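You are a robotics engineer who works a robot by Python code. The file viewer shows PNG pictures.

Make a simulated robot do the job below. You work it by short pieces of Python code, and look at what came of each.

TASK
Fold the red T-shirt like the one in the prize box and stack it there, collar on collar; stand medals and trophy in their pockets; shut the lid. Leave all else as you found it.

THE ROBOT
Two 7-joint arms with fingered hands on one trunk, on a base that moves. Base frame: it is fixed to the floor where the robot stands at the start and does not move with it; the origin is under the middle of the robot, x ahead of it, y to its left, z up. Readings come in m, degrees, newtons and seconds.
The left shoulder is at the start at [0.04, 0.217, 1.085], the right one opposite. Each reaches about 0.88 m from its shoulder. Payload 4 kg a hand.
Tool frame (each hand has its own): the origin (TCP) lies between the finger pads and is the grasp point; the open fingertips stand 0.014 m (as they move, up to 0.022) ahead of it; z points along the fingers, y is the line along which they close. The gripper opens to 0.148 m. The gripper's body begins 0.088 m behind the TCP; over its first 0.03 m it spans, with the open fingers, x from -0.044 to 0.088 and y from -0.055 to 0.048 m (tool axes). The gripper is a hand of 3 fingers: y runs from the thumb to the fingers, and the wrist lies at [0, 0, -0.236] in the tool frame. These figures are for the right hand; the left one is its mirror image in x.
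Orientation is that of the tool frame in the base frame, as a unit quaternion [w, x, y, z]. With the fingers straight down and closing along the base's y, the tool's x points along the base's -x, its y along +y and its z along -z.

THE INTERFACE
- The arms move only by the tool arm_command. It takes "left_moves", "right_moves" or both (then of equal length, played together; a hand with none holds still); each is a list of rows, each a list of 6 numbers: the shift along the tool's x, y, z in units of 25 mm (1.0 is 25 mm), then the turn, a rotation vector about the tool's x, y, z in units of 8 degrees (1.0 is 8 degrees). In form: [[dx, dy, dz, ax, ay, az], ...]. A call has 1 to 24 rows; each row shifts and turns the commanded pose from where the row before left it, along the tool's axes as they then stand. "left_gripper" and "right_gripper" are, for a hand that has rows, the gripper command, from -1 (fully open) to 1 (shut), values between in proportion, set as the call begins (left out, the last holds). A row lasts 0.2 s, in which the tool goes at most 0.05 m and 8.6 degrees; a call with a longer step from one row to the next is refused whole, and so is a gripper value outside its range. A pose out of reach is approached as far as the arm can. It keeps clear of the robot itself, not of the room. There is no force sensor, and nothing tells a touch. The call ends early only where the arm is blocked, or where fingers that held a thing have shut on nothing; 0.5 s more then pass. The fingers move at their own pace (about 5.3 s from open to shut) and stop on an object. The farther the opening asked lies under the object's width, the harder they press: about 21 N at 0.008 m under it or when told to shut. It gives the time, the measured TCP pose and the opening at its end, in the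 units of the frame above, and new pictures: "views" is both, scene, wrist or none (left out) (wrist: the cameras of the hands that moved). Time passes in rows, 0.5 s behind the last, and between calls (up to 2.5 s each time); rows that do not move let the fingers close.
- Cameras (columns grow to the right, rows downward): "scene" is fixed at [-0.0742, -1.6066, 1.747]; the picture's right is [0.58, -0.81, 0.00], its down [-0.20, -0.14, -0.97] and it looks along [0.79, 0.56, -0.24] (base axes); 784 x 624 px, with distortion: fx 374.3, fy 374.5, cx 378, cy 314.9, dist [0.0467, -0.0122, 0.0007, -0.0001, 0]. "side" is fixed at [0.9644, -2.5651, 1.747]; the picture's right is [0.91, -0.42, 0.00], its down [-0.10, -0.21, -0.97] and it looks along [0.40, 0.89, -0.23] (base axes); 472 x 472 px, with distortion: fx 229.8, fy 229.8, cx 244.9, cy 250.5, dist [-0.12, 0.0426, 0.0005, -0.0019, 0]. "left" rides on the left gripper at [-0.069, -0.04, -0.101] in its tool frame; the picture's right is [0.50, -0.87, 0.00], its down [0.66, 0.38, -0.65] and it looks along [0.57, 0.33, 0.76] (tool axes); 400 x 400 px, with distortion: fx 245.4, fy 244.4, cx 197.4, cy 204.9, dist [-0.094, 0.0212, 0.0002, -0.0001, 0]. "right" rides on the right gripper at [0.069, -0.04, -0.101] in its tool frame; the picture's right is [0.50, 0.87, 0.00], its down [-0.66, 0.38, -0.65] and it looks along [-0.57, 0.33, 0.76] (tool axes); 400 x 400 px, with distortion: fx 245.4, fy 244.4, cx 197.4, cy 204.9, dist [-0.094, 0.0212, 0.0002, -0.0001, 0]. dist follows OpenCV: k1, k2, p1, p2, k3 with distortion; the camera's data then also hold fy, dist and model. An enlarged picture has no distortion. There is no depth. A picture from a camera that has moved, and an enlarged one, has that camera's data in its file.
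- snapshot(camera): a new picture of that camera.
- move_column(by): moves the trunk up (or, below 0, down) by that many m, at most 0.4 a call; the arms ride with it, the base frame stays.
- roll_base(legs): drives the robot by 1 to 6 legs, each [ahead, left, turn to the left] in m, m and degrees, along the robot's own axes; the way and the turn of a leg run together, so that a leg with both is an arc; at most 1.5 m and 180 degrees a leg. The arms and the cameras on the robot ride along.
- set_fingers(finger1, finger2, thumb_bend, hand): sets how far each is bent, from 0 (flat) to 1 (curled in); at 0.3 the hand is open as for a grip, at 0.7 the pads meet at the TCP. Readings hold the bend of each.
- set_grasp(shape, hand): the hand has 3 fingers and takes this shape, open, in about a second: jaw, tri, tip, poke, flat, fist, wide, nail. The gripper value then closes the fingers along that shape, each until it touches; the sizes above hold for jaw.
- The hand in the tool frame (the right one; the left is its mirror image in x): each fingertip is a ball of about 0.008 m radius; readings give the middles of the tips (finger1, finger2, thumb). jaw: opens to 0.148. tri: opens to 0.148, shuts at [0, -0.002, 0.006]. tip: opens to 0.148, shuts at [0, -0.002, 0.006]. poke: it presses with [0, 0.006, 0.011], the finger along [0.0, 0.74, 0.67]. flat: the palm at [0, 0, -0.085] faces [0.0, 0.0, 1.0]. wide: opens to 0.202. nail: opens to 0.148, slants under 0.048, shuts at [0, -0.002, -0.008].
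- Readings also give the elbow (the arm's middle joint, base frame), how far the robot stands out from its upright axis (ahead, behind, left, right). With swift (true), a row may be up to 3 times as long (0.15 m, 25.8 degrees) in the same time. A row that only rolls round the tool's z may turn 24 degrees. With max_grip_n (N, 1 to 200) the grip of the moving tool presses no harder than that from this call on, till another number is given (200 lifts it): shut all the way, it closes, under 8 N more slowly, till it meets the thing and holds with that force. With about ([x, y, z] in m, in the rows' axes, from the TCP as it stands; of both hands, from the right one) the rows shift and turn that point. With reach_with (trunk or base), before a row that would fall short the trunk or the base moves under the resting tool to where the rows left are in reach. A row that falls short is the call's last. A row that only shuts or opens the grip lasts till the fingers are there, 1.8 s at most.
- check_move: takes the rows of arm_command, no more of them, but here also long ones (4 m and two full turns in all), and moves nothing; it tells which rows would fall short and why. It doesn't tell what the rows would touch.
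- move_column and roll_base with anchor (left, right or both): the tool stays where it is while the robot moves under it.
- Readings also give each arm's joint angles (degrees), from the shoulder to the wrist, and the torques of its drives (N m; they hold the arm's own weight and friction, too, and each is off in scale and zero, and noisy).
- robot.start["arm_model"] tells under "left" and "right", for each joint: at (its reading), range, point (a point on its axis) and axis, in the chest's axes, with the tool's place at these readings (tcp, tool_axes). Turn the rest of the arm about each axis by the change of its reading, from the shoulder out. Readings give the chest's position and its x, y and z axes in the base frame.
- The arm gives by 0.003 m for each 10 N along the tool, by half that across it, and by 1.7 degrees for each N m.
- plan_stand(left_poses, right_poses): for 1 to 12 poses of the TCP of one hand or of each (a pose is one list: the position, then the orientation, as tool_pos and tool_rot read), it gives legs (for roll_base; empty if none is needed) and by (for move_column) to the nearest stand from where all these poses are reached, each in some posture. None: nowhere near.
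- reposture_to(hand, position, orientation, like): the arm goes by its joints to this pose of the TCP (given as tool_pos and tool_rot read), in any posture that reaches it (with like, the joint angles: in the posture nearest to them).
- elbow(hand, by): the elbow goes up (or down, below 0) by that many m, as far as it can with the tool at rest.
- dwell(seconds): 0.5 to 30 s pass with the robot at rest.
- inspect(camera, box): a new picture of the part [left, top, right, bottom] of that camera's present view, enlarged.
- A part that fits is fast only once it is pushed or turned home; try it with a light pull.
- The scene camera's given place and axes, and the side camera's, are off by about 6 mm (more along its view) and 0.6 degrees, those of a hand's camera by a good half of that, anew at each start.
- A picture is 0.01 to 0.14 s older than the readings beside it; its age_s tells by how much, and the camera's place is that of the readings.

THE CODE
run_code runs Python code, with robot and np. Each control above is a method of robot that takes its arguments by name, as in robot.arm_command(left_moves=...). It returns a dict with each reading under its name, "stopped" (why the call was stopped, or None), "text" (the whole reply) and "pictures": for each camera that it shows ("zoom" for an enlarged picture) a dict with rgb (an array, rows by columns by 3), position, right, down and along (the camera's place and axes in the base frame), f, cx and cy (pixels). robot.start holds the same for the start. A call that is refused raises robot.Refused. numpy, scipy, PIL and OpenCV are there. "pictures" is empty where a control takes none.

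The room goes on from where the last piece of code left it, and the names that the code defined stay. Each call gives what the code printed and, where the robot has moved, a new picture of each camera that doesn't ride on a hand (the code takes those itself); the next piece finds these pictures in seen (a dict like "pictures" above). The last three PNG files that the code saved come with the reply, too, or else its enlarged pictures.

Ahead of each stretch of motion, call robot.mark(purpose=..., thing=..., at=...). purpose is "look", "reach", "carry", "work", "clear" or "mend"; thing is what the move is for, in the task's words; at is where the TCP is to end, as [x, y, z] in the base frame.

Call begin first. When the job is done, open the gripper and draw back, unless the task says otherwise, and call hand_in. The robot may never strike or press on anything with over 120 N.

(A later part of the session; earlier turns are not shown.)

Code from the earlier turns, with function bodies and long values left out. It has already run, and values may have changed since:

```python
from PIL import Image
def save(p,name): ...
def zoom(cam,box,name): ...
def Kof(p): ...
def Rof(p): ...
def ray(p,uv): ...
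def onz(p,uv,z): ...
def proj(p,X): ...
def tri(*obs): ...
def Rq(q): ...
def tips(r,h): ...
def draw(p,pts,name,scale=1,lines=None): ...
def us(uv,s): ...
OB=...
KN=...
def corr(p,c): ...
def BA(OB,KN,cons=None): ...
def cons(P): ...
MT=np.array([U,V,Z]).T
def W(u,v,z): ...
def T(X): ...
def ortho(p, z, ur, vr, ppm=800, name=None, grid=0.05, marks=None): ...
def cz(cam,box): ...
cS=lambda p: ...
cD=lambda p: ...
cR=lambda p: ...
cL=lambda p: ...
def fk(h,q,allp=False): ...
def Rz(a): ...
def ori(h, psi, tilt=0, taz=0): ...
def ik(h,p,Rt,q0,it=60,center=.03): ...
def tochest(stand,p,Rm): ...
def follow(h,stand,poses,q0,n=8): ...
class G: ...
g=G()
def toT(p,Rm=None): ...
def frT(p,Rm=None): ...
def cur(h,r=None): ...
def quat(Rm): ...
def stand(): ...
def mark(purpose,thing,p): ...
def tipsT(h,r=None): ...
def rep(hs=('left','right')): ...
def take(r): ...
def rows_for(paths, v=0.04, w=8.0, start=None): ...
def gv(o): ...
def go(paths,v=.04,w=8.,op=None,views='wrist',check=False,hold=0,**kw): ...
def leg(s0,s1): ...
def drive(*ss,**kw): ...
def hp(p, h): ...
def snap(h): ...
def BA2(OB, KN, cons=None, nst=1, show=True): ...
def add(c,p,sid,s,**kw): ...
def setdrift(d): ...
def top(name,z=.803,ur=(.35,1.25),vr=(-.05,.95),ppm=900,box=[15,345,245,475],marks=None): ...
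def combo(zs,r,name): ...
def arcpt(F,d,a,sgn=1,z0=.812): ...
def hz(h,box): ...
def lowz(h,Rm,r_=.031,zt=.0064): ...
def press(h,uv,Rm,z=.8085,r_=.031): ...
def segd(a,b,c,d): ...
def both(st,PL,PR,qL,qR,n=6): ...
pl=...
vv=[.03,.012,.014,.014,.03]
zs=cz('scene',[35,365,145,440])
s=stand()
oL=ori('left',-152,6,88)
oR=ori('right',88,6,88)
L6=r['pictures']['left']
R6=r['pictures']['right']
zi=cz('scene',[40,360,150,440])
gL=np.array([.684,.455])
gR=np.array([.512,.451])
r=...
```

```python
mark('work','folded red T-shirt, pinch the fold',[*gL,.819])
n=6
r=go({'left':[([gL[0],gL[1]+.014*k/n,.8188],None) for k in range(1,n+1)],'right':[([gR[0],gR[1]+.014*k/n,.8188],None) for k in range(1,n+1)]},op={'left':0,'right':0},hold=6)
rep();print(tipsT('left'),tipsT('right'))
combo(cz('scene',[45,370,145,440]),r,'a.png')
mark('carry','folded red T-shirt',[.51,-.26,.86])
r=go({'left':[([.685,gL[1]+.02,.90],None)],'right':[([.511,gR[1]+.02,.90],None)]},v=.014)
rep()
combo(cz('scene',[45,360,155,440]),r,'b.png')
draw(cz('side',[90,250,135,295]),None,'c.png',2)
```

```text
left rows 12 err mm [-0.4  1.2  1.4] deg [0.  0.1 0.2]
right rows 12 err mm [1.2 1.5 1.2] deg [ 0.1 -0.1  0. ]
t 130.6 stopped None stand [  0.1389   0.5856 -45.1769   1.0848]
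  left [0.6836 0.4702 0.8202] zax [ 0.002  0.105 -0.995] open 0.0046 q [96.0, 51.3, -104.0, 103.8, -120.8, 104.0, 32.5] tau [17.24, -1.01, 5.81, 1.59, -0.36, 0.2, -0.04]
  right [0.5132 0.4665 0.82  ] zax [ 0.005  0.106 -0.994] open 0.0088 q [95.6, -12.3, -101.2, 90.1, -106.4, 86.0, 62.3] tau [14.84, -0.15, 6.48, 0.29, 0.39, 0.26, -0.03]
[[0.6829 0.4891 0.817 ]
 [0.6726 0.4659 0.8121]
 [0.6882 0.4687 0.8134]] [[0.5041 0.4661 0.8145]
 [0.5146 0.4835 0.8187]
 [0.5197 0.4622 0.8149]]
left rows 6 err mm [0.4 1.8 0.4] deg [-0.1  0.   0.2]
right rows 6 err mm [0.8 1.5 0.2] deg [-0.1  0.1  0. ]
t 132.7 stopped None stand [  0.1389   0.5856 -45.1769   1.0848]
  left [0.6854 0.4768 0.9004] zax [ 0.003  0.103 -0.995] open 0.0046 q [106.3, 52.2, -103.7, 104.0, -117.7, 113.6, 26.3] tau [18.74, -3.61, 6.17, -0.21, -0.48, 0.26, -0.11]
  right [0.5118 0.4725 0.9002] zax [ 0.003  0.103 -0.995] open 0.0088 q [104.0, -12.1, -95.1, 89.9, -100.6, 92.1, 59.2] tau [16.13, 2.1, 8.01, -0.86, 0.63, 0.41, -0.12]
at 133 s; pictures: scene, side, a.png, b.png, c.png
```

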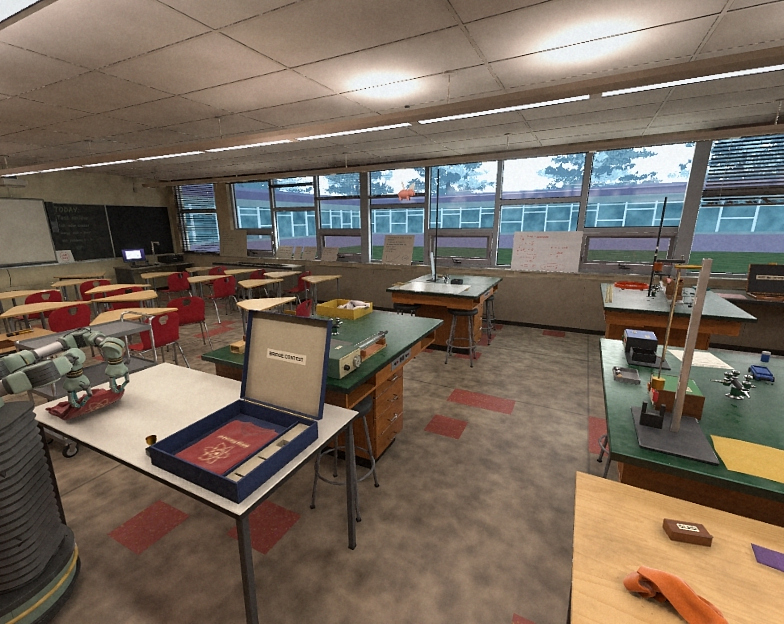

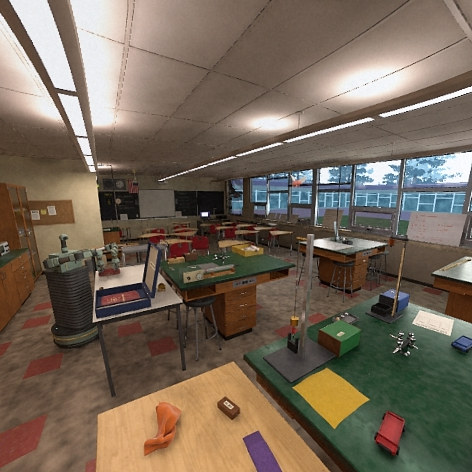

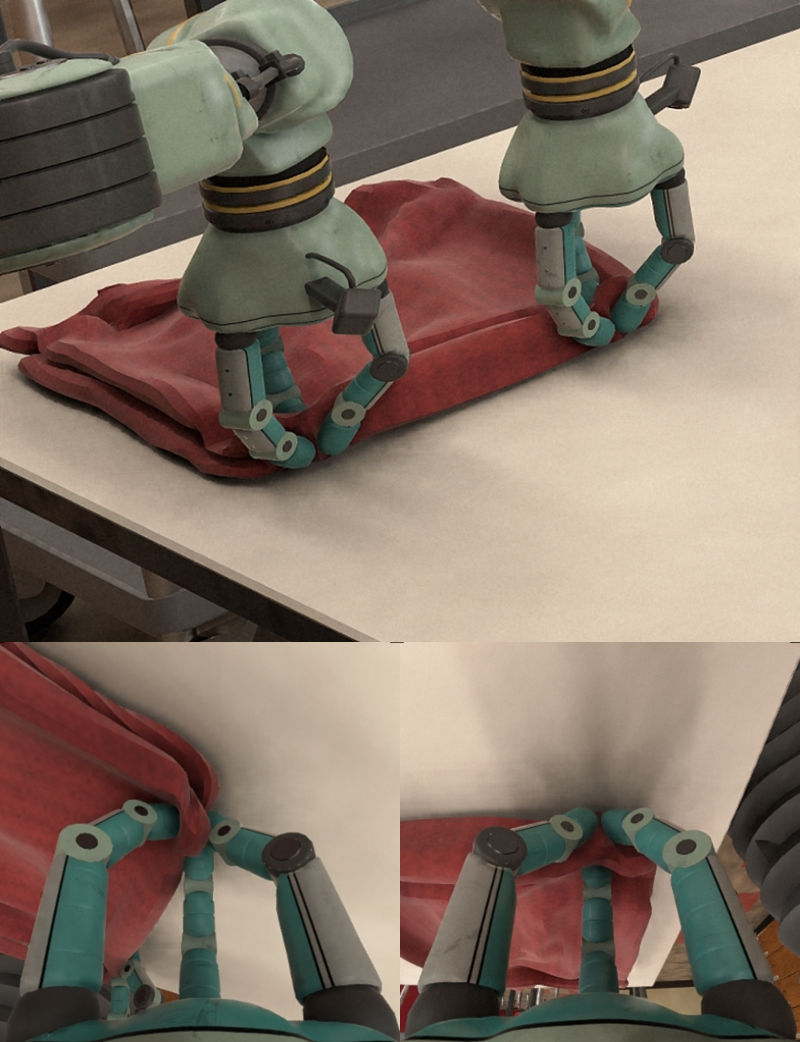

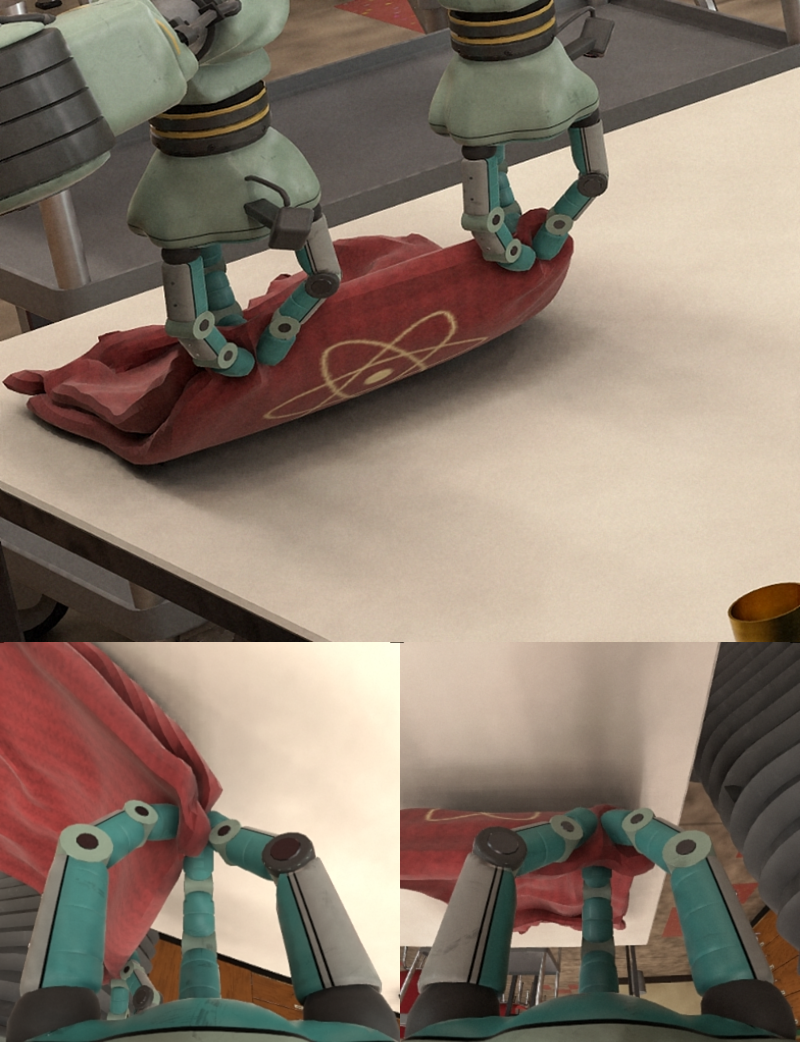

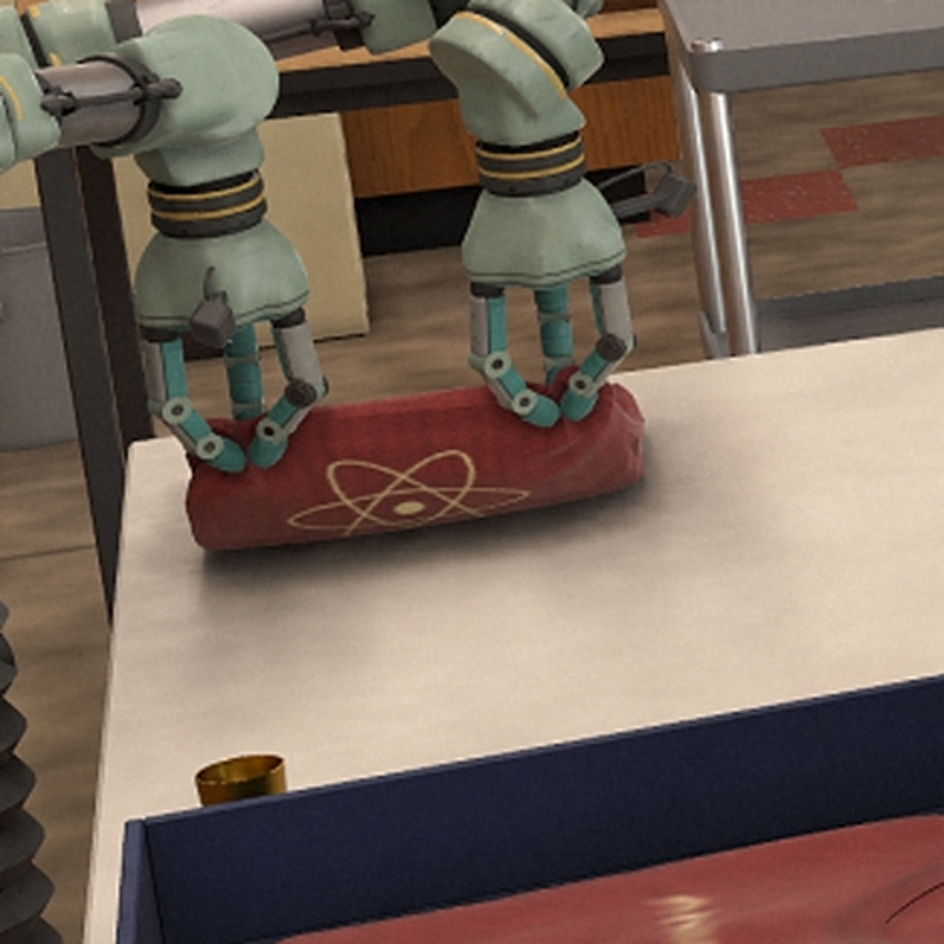

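```python
HD=.0872
def pair(c,phi,tilt,hd=HD):
    d=np.array([np.cos(np.radians(phi)),np.sin(np.radians(phi)),0]);c=np.array(c,float)
    return (c+hd*d,ori('left',-152+phi-1.4,tilt,phi-90)),(c-hd*d,ori('right',88+phi-1.4,tilt,phi-90))
def path2(ws):
    ps=[pair(*w) for w in ws];return {'left':[p[0] for p in ps],'right':[p[1] for p in ps]}
r=take(robot.move_column(by=.13));g.cmd={};rep()
ws=[([.598,.47,1.12],1.4,-3),([.59,.45,1.20],3,0),([.56,.39,1.255],16,5),([.52,.32,1.275],31,10),([.48,.245,1.28],44.8,15)]
pl=path2(ws)
go(pl,v=.025,check=True)
r=go(pl,v=.025)
rep()
combo(cz('scene',[20,270,220,450]),r,'b.png')
draw(cz('side',[70,222,150,302]),None,'c.png',2)
```

```text
t 134.9 stopped None stand [  0.1389   0.5856 -45.1769   1.2149]
  left [0.6854 0.4773 1.0281] zax [ 0.002  0.105 -0.995] open 0.0046 q [106.5, 52.3, -104.3, 104.3, -117.3, 112.8, 26.8] tau [18.99, -2.34, 6.47, 0.77, -0.47, 0.24, -0.04]
  right [0.5116 0.4724 1.0285] zax [ 0.002  0.105 -0.995] open 0.0088 q [103.5, -12.1, -94.8, 90.2, -101.2, 92.5, 59.5] tau [16.17, 1.62, 8.18, -0.31, 0.65, 0.39, -0.11]
21 rows: every row is in reach
left fingertips at the last pose, as now bent (base frame): [[0.482, 0.381, 1.272], [0.492, 0.359, 1.277], [0.5, 0.373, 1.277]]
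right fingertips at the last pose, as now bent (base frame): [[0.386, 0.226, 1.276], [0.378, 0.244, 1.275], [0.398, 0.236, 1.278]]
left rows 21 err mm [-1.8 -1.   2.3] deg [-0.2 -0.  -0.2]
right rows 21 err mm [-1.7 -0.4  1. ] deg [-0.  -0.1  0.1]
t 140.1 stopped None stand [  0.1388   0.5856 -45.1769   1.2148]
  left [0.5401 0.3055 1.2823] zax [ 0.182 -0.188 -0.965] open 0.0046 q [124.9, 23.5, -84.9, 91.2, -116.8, 127.5, 81.5] tau [18.17, -0.77, 5.59, -1.03, -0.39, 0.25, -0.06]
  right [0.4164 0.1832 1.281 ] zax [ 0.184 -0.184 -0.966] open 0.0084 q [134.9, 22.4, -100.6, 91.0, -98.8, 110.8, -26.3] tau [14.79, 0.61, 5.5, -3.64, -0.33, -0.07, -0.11]
at 142 s; pictures: scene, side, b.png, c.png
```

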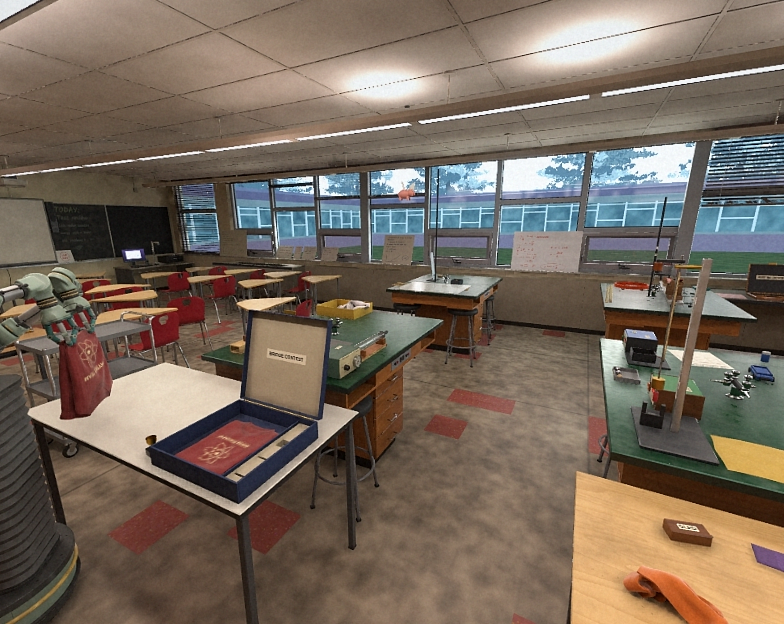

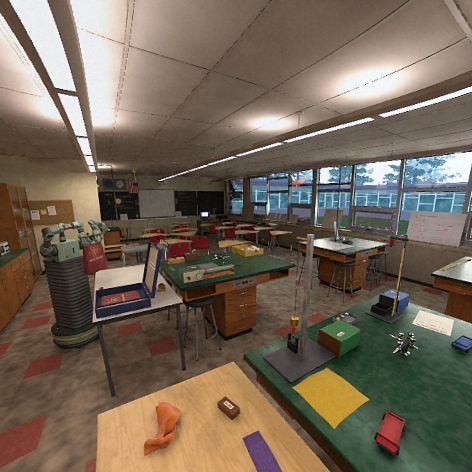

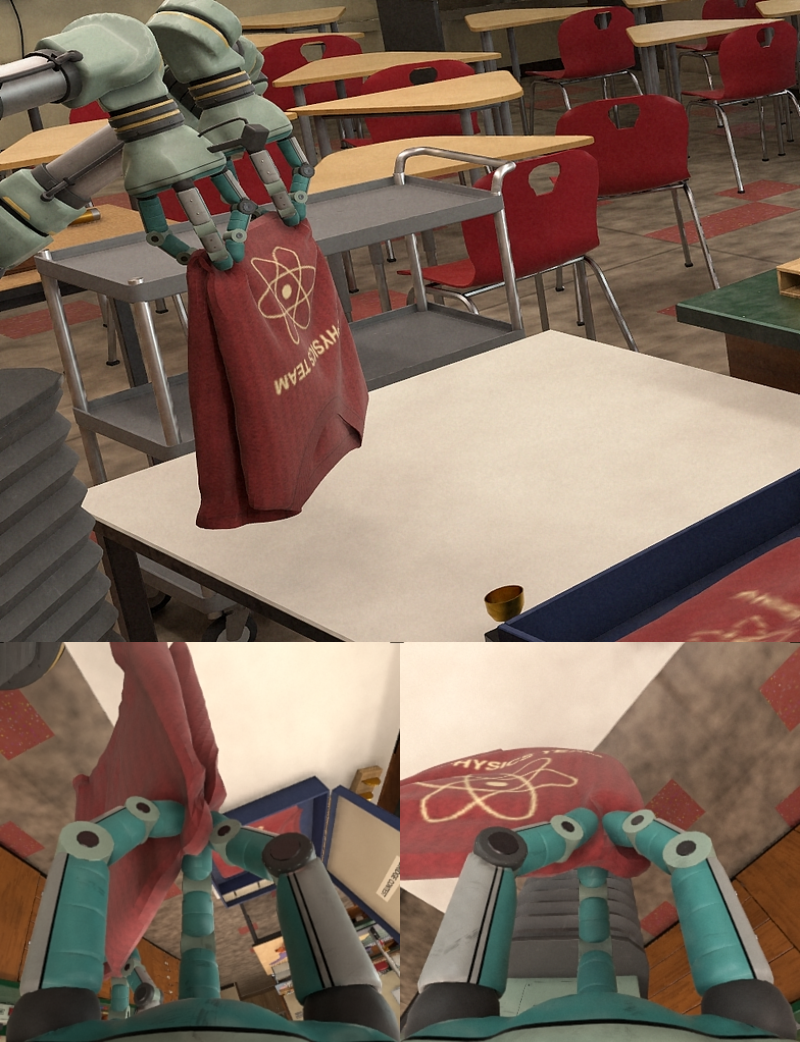

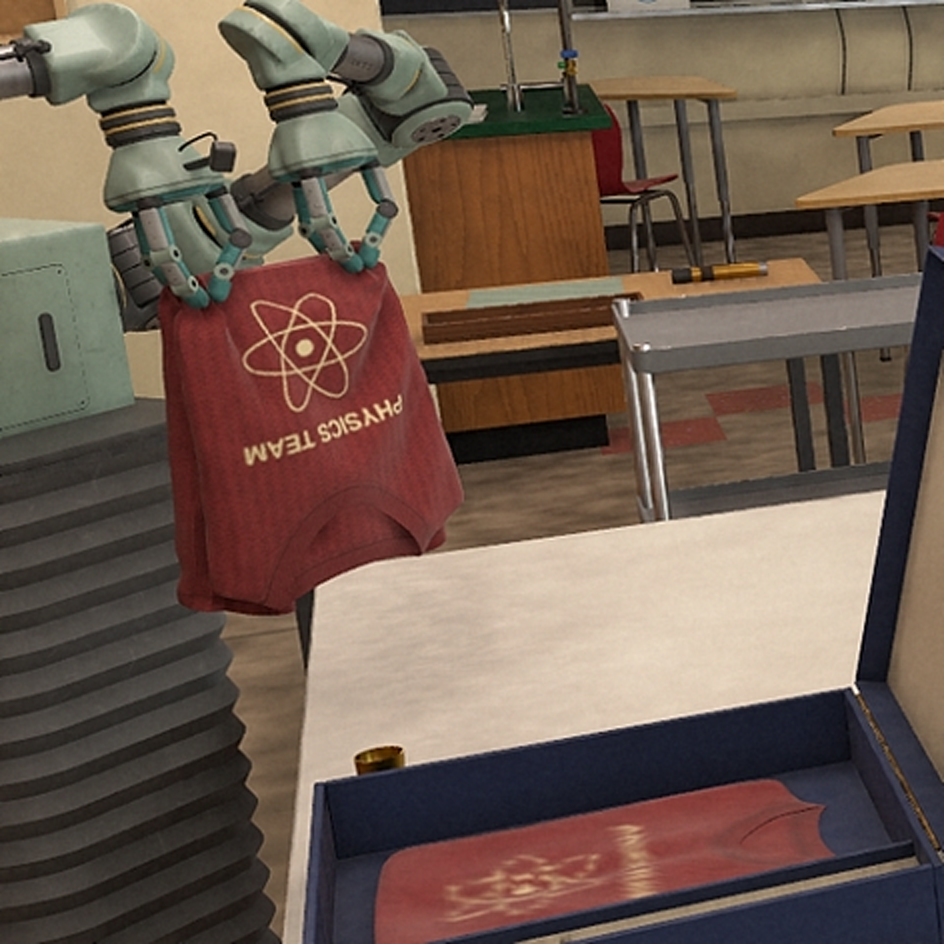

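```python
A_=cz('scene',[20,270,220,450]);B_=cz('side',[70,222,150,302]);k=800/784
for a,b in [((197,523),(179,600)),((300,512),(294,612)),((361,446),(421,555)),((366,392),(463,500))]:
    X,e=tri((A_,us(a,k)),(B_,us(b,2)));print(T(X),e)
```

```text
[0.3503 0.2213 0.9687] [0.0011, 0.0011]
[0.4422 0.1987 0.9447] [0.0, 0.0]
[0.5541 0.2738 0.9657] [0.0005, 0.0005]
[0.5988 0.3332 1.0079] [0.0041, 0.0041]
at 143 s; pictures: 223_zoom.png, 224_zoom.png
```

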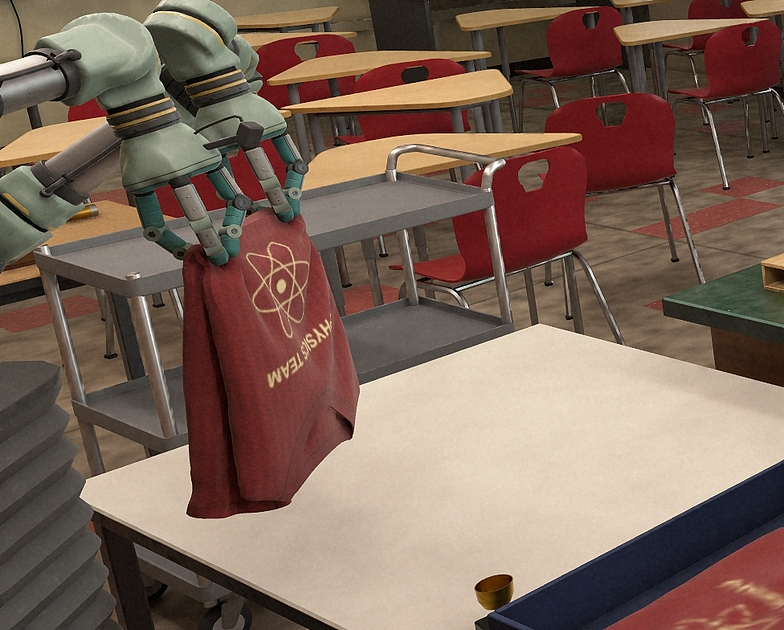

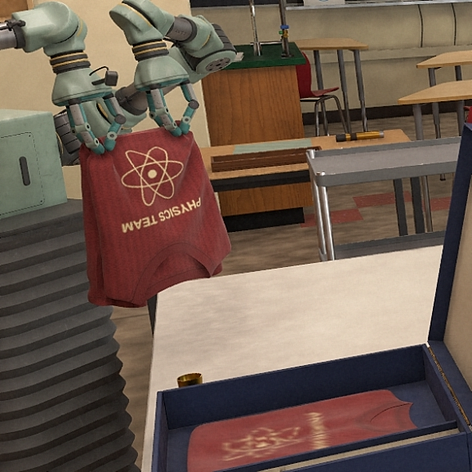

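```python
mark('carry','folded red T-shirt',[.63,-.255,1.28])
r=drive((.145,-.342,0))
A_=cz('scene',[90,240,340,510]);B_=cz('side',[70,215,180,335])
draw(A_,np.vstack([tipsT('right'),tipsT('left')])@MT.T,'a.png',1.4);draw(B_,np.vstack([tipsT('right'),tipsT('left')])@MT.T,'b.png',2)
L7=snap('left');R7=snap('right')
Image.fromarray(np.hstack([L7['rgb'],R7['rgb']])).resize((1600,800),Image.BICUBIC).save('c.png')
```

```text
t 147.8 stopped None stand [ 0.1376 -0.3238 -1.5769  1.2148]
  left [ 0.6256 -0.2506  1.2823] zax [ 0.262 -0.012 -0.965] open 0.0042 q [124.9, 23.5, -84.8, 91.3, -116.8, 127.4, 81.6] tau [17.93, -1.25, 5.12, -0.87, -0.43, 0.25, -0.1]
  right [ 0.6211 -0.4239  1.2813] zax [ 0.261 -0.009 -0.965] open 0.0084 q [134.9, 22.3, -100.6, 91.0, -98.8, 110.9, -26.2] tau [14.24, 0.58, 5.48, -3.82, -0.36, -0.05, -0.14]
at 149 s; pictures: scene, side, a.png, b.png, c.png
```

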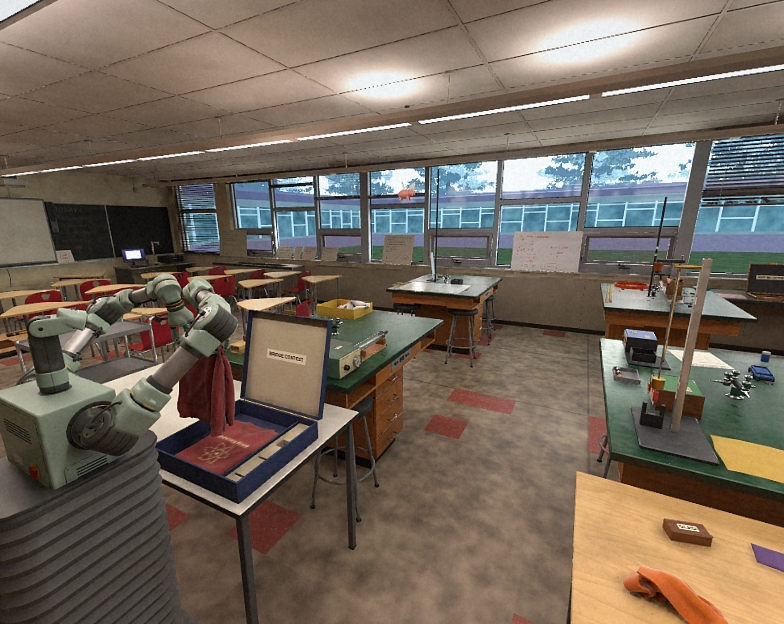

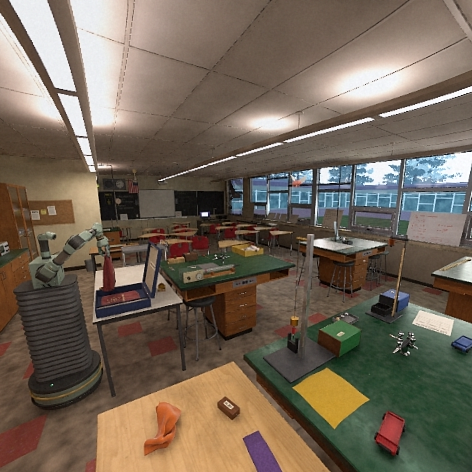

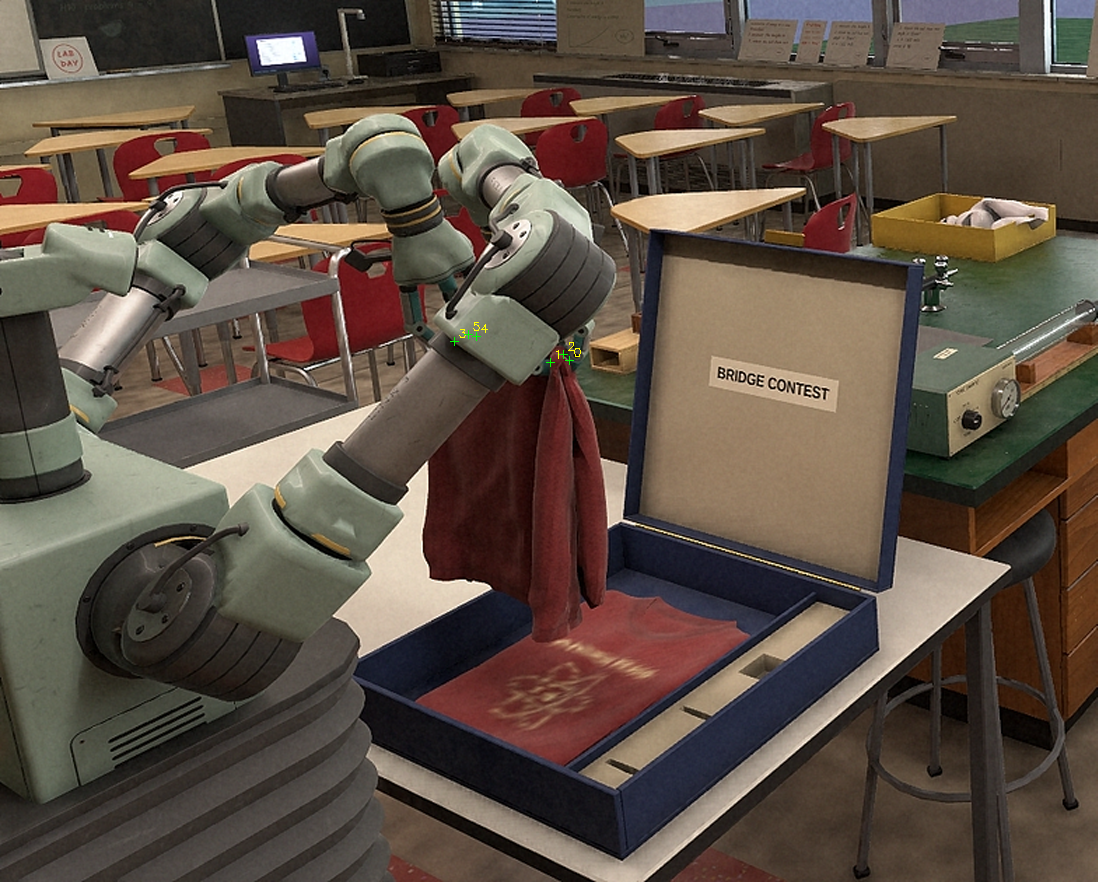

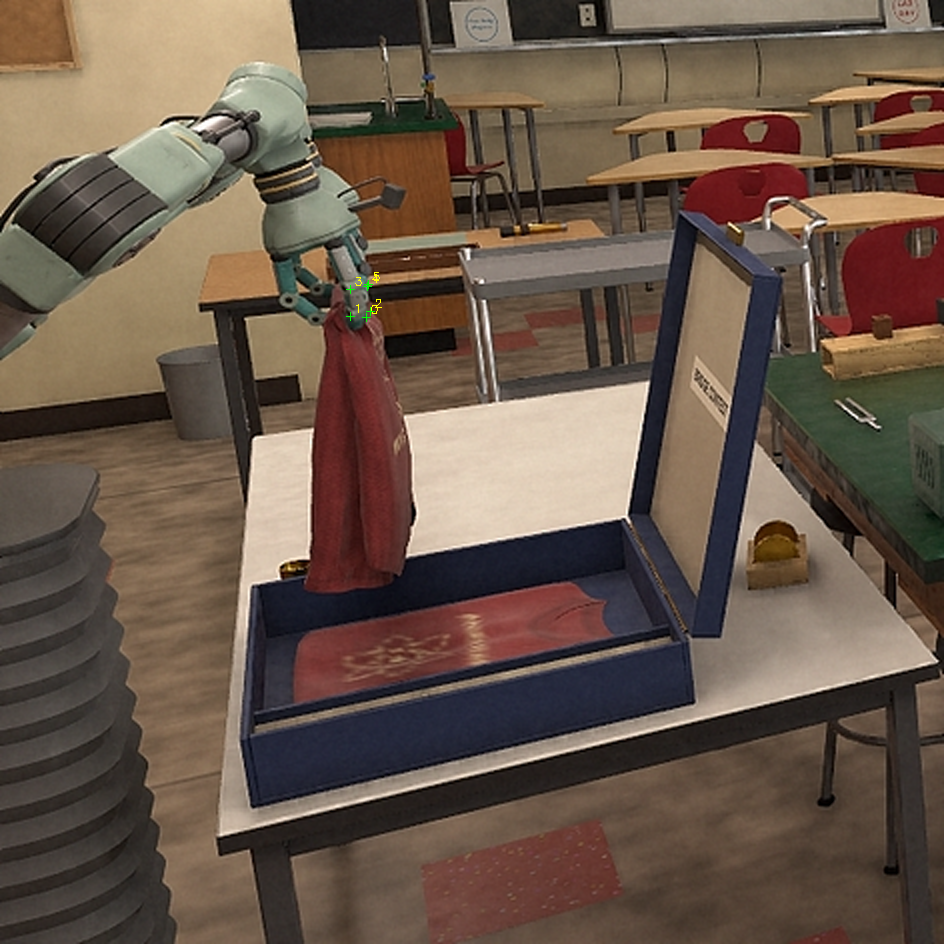

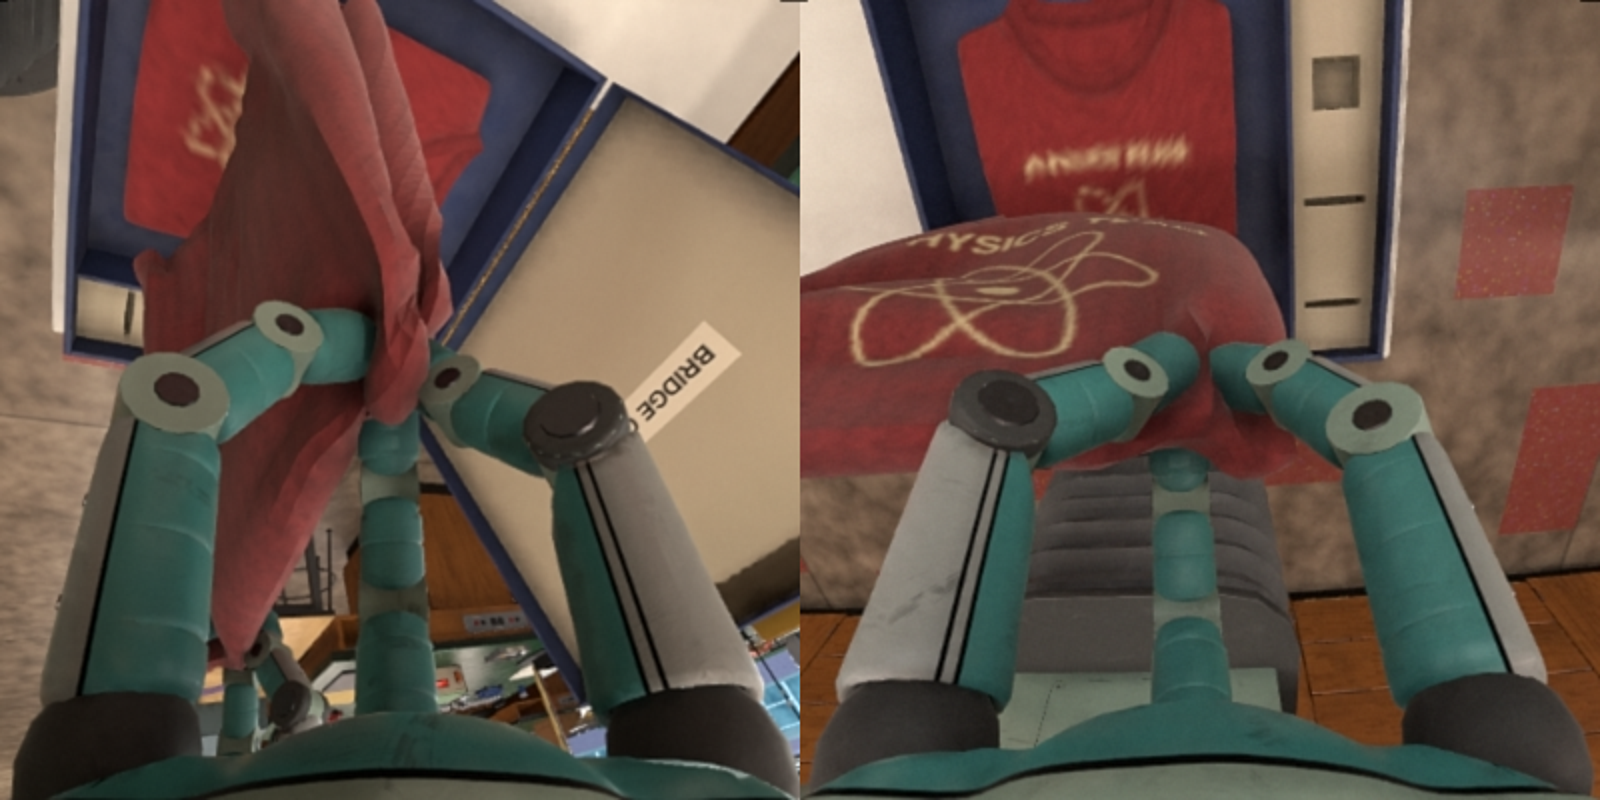

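```python
add('R',R7,2,2,pFL=(512,57),pNL=(512,110),bNR=(584,359))
add('L',L7,2,2,bFL=(607,80),bNR=(63,354),tNR=(53,331))
CC,P,DD=BA2(OB,KN,cons,2);setdrift(DD[2]);rep()
for n in ['tNR','bNR','bNL','bFL','bFR','pFL','pNL','mcR']: print(n,T(P[n]))
ortho(hp(R7,'right'),.812,(.45,.95),(-.65,-.15),1600,'a.png')
ortho(hp(L7,'left'),.812,(.45,.95),(-.65,-.15),1600,'b.png')
VC=-.341
ws=[([.80,VC,1.255],90,25),([.85,VC,1.20],90,28),([.852,VC,1.155],90,28),([.79,VC,1.142],90,26),([.727,VC,1.122],90,24),([.645,VC,1.055],90,20),([.578,VC,.97],90,12),([.535,VC,.875],90,0)]
go(path2(ws),check=True)
```

```text
cost 21.452225322916952 big: [('bNR', 'S', 0, np.float64(2.3))]
S [-0.1127 -0.447   0.519 ] [0.0005 0.0064 0.005 ]
D [ 0.5496  0.0868 -0.0461] [ 0.0009 -0.0026  0.0097]
R [-0.2417  0.0826  0.426 ] [ 0.0007 -0.0011 -0.0021]
L [ 0.1098 -0.1822 -0.087 ] [-0.002  -0.0004 -0.0012]
drift [(array([-0.0007,  0.006 ]), np.float64(-0.1)), (array([-0.0109, -0.0076]), np.float64(0.03))]
t 147.8 stopped None stand [ 0.1261 -0.3353 -1.4708  1.2148]
  left [ 0.6139 -0.2612  1.2823] zax [ 0.262 -0.011 -0.965] open 0.0042 q [124.9, 23.5, -84.8, 91.3, -116.8, 127.4, 81.6] tau [17.93, -1.25, 5.12, -0.87, -0.43, 0.25, -0.1]
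  right [ 0.6097 -0.4345  1.2813] zax [ 0.261 -0.008 -0.965] open 0.0084 q [134.9, 22.3, -100.6, 91.0, -98.8, 110.9, -26.2] tau [14.24, 0.58, 5.48, -3.82, -0.36, -0.05, -0.14]
tNR [ 0.4298 -0.6697  0.798 ]
bNR [ 0.4604 -0.6313  0.8823]
bNL [ 0.4607 -0.15    0.8819]
bFL [ 0.9033 -0.152   0.8819]
bFR [ 0.9023 -0.6319  0.8821]
pFL [ 0.7632 -0.5577  0.8527]
pNL [ 0.7175 -0.5571  0.8529]
mcR [ 0.8581 -0.4183  0.8111]
22 rows: every row is in reach
left fingertips at the last pose, as now bent (base frame): [[0.559, -0.169, 0.87], [0.58, -0.183, 0.868], [0.579, -0.167, 0.868]]
right fingertips at the last pose, as now bent (base frame): [[0.599, -0.352, 0.869], [0.584, -0.339, 0.872], [0.603, -0.336, 0.87]]
at 149 s; pictures: scene, side, a.png, b.png
```

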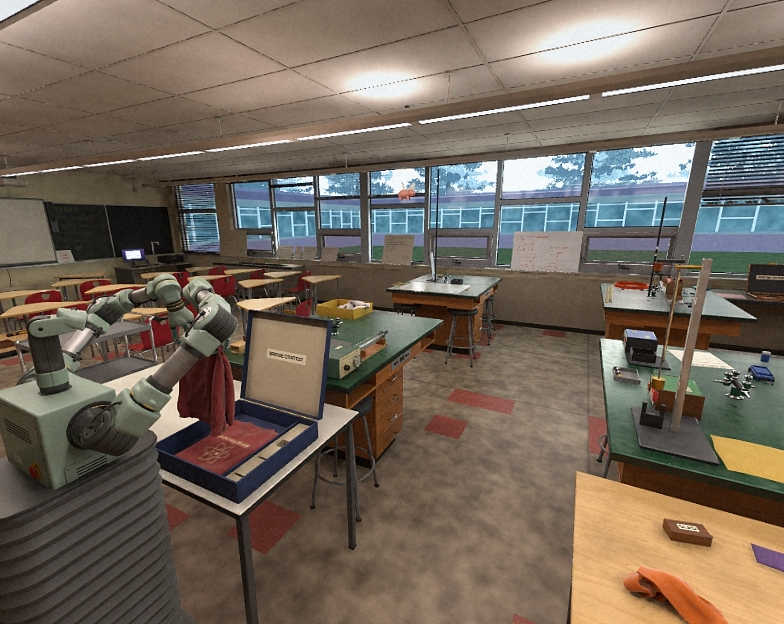

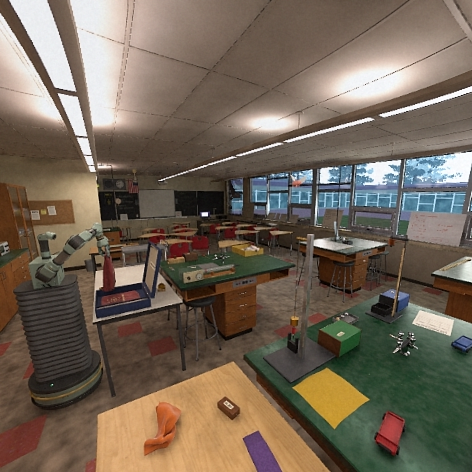

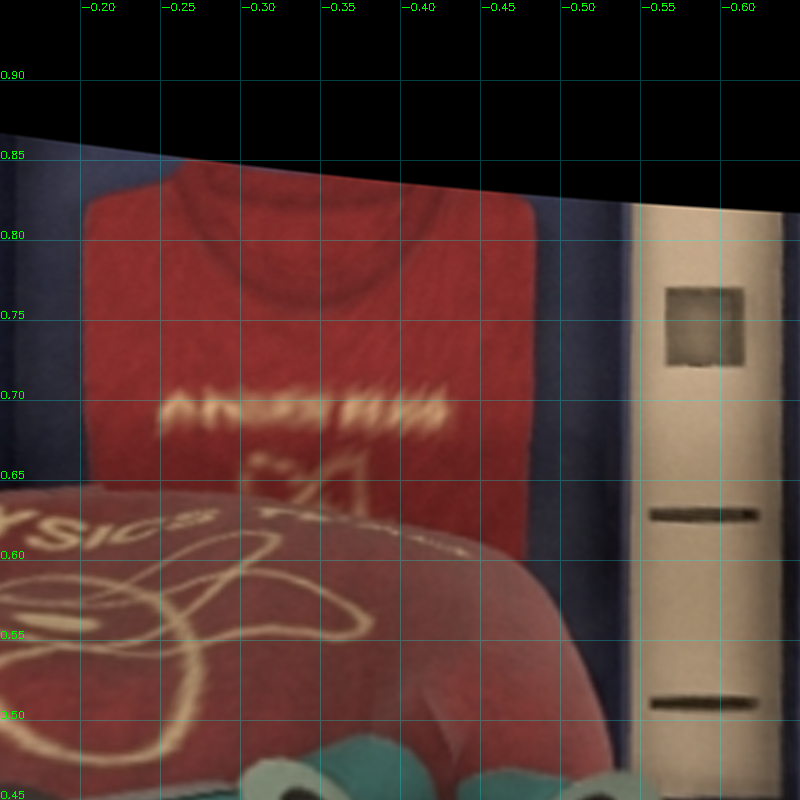

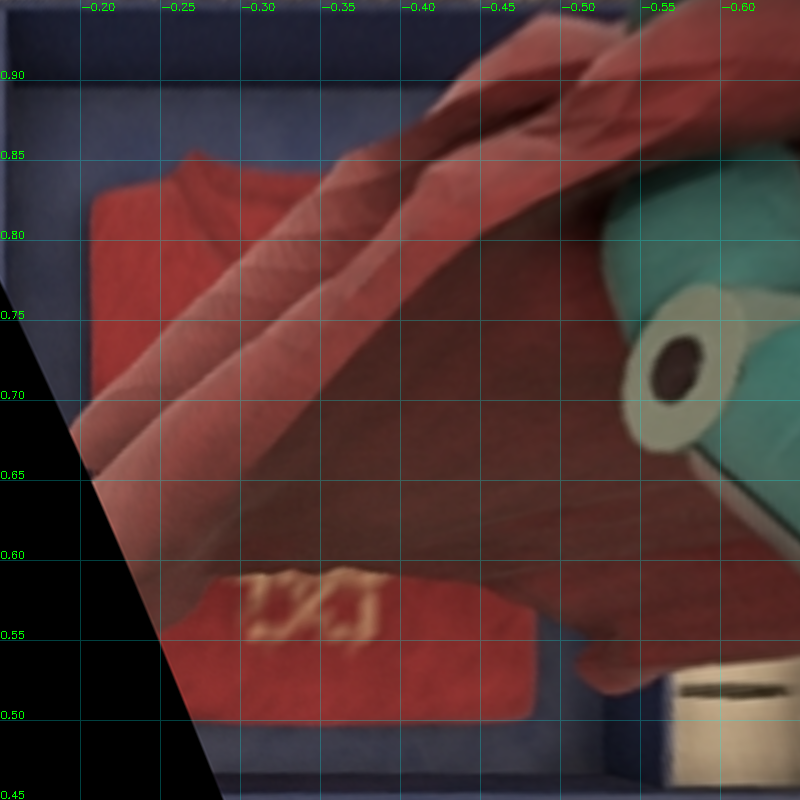

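```python
VC=-.344
mark('carry','folded red T-shirt',[.53,VC+HD,.87])
ws=[([.76,VC,1.265],90,22),([.835,VC,1.225],90,27),([.848,VC,1.168],90,28)]
r=go(path2(ws),v=[.028,.022,.014])
rep()
A_=cz('scene',[170,270,340,490]);B_=cz('side',[95,230,180,325])
draw(A_,None,'a.png',1.4);draw(B_,None,'b.png',2)
Image.fromarray(np.hstack([r['pictures']['left']['rgb'],r['pictures']['right']['rgb']])).resize((1400,700),Image.BICUBIC).save('c.png')
```

```text
left rows 15 err mm [ 1.2 -1.9  0.4] deg [ 0.1  0.2 -0.1]
right rows 15 err mm [ 1.  -0.6 -0.5] deg [-0.1  0.1 -0.2]
t 152.8 stopped None stand [ 0.1261 -0.3353 -1.4708  1.2148]
  left [ 0.8492 -0.2587  1.1684] zax [ 0.467  0.001 -0.884] open 0.0042 q [106.7, 12.2, -90.7, 55.6, -128.1, 98.1, 72.0] tau [23.74, 1.19, 5.02, 0.9, -0.86, 0.03, -0.02]
  right [ 0.849  -0.4318  1.1675] zax [ 0.467 -0.004 -0.884] open 0.008 q [112.5, 8.1, -106.2, 52.0, -108.7, 86.5, -39.3] tau [21.15, 2.34, 4.75, -2.53, -0.57, -0.39, -0.01]
at 154 s; pictures: scene, side, a.png, b.png, c.png
```

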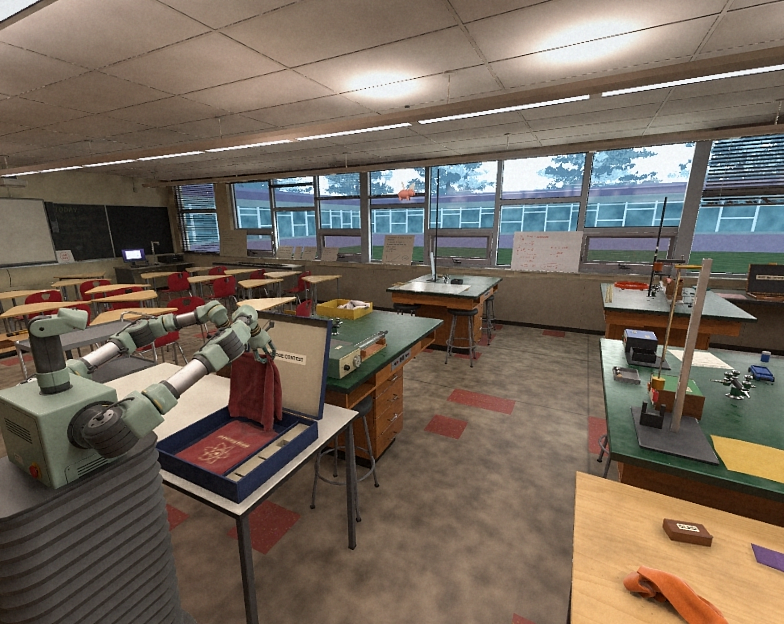

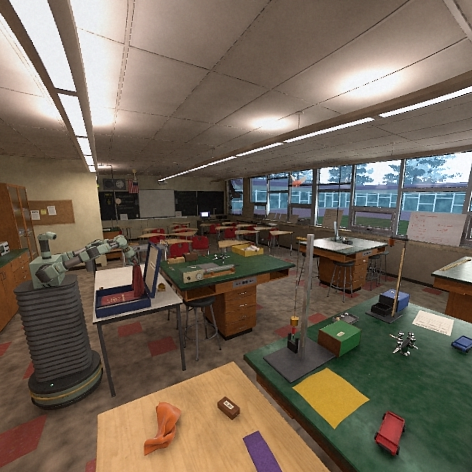

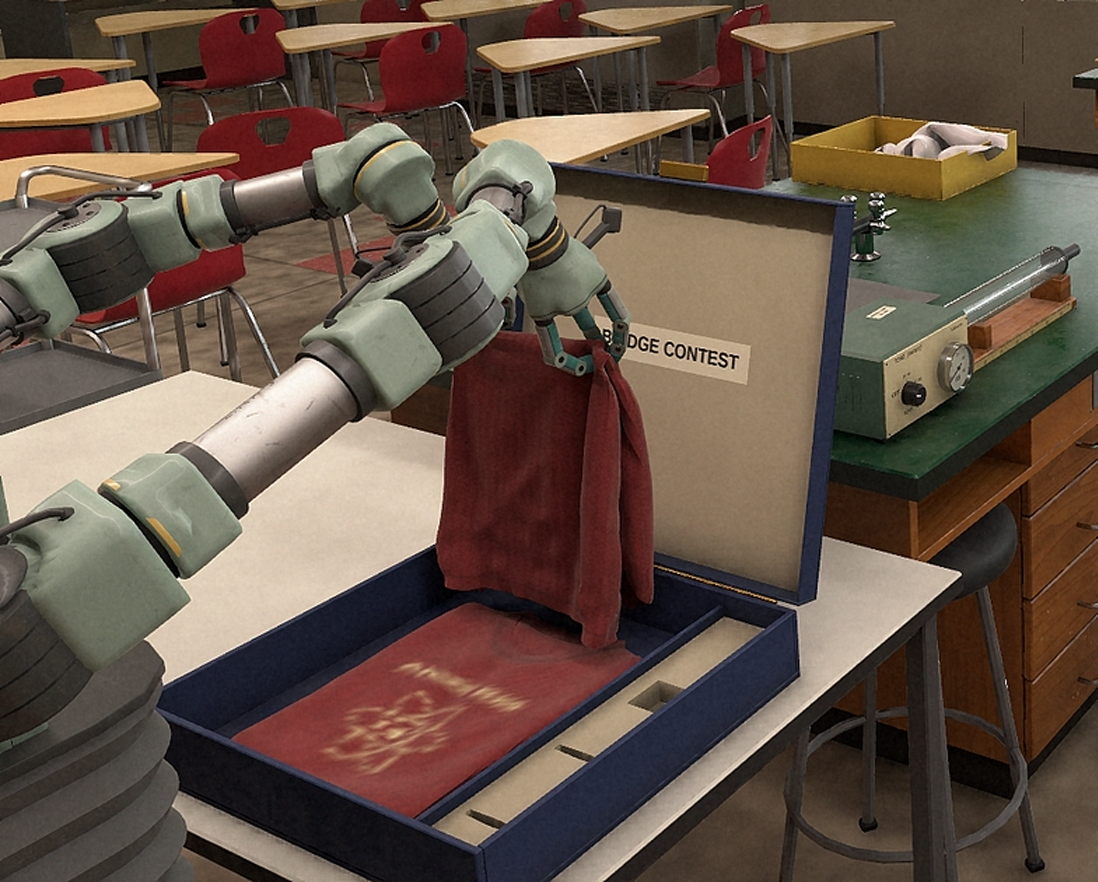

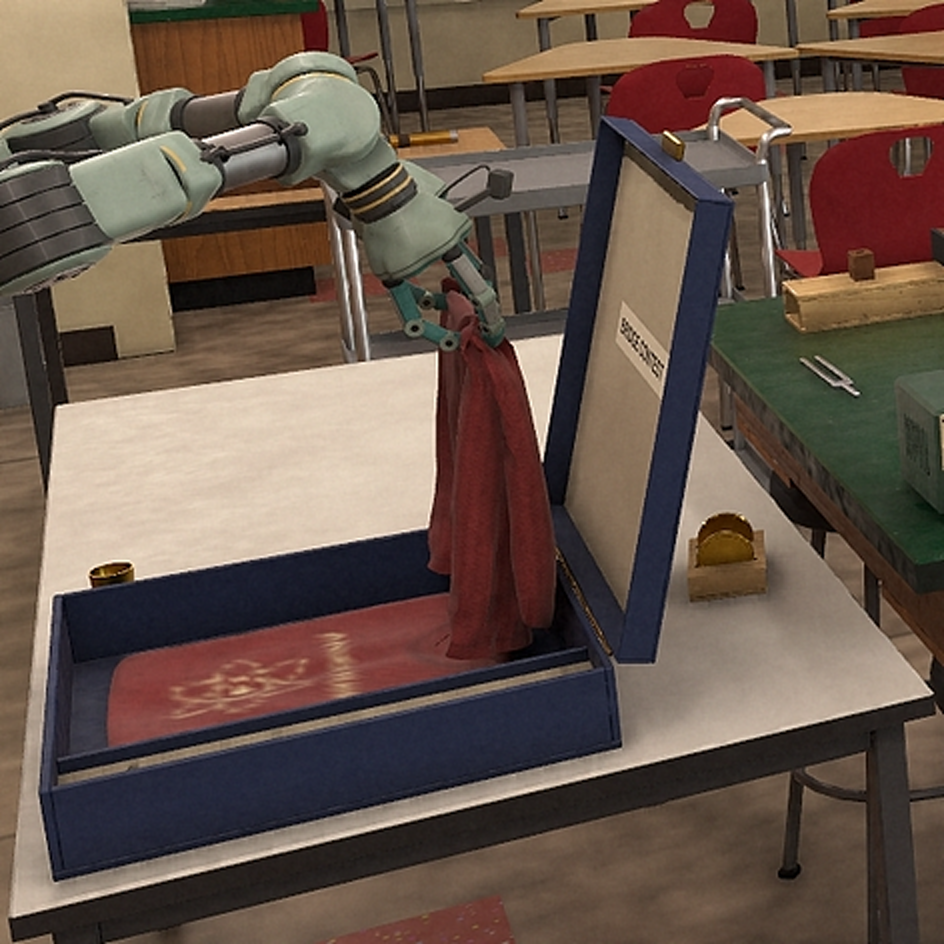

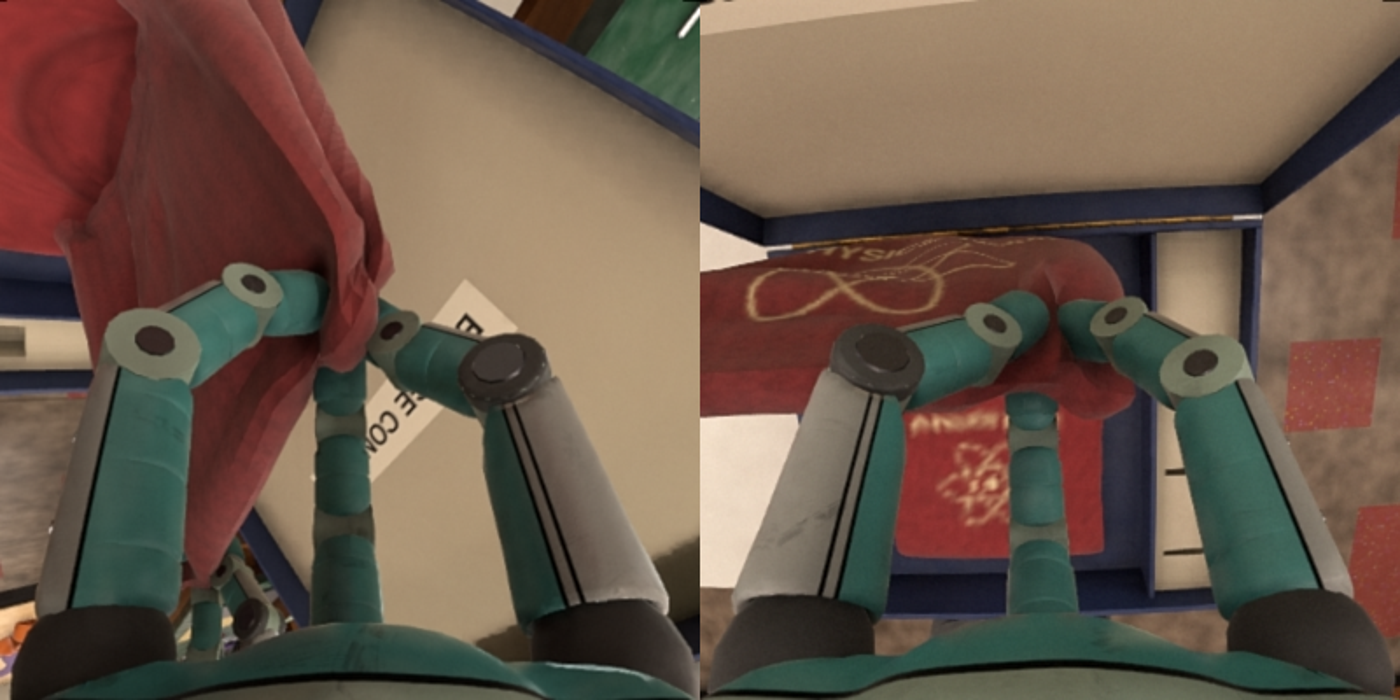

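```python
for a,b in [((587,647),(449,656)),((447,588),(435,573)),((650,603),(551,625)),((617,641),(500,659))]:
    X,e=tri((A_,us(a,1.4)),(B_,us(b,2)));print(T(X),e)
```

```text
[ 0.782  -0.4383  0.8486] [0.0002, 0.0002]
[ 0.7961 -0.2051  0.8524] [0.0017, 0.0017]
[ 0.8736 -0.4466  0.8603] [0.0021, 0.0021]
[ 0.826  -0.4389  0.8339] [0.0008, 0.0008]
at 154 s; pictures: none, as the robot has not moved
```

```python
ws=[([.874,VC,1.163],90,31),([.868,VC,1.139],90,31),([.815,VC,1.124],90,29),([.765,VC,1.09],90,27),([.70,VC,1.03],90,24)]
pl=path2(ws);go(pl,v=.013,check=True)
r=go(pl,v=.013)
rep()
A_=cz('scene',[170,330,330,490]);B_=cz('side',[95,250,170,325])
draw(A_,None,'a.png',1.4);draw(B_,None,'b.png',2)
Image.fromarray(np.hstack([r['pictures']['left']['rgb'],r['pictures']['right']['rgb']])).resize((1400,700),Image.BICUBIC).save('c.png')
```

```text
22 rows: every row is in reach
left fingertips at the last pose, as now bent (base frame): [[0.726, -0.149, 1.019], [0.746, -0.164, 1.025], [0.744, -0.148, 1.025]]
right fingertips at the last pose, as now bent (base frame): [[0.765, -0.333, 1.024], [0.749, -0.32, 1.022], [0.768, -0.317, 1.027]]
left rows 22 err mm [ 0.5 -1.8  0.3] deg [ 0.  -0.2  0.1]
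right rows 22 err mm [ 0.3 -1.2 -0.2] deg [ 0.3 -0.  -0.3]
t 159.5 stopped None stand [ 0.1261 -0.3353 -1.4708  1.2153]
  left [ 0.7005 -0.2586  1.0303] zax [ 0.41   0.001 -0.912] open 0.0046 q [95.7, 27.1, -92.0, 104.3, -140.8, 102.1, 104.7] tau [20.3, 0.88, 6.1, 1.13, -0.54, 0.56, -0.03]
  right [ 0.7003 -0.4324  1.0298] zax [ 0.407  0.003 -0.913] open 0.0084 q [108.1, 23.2, -109.8, 102.4, -124.3, 81.7, 1.2] tau [17.89, 0.97, 6.84, -1.62, -0.25, 0.18, -0.01]
at 160 s; pictures: scene, side, a.png, b.png, c.png
```

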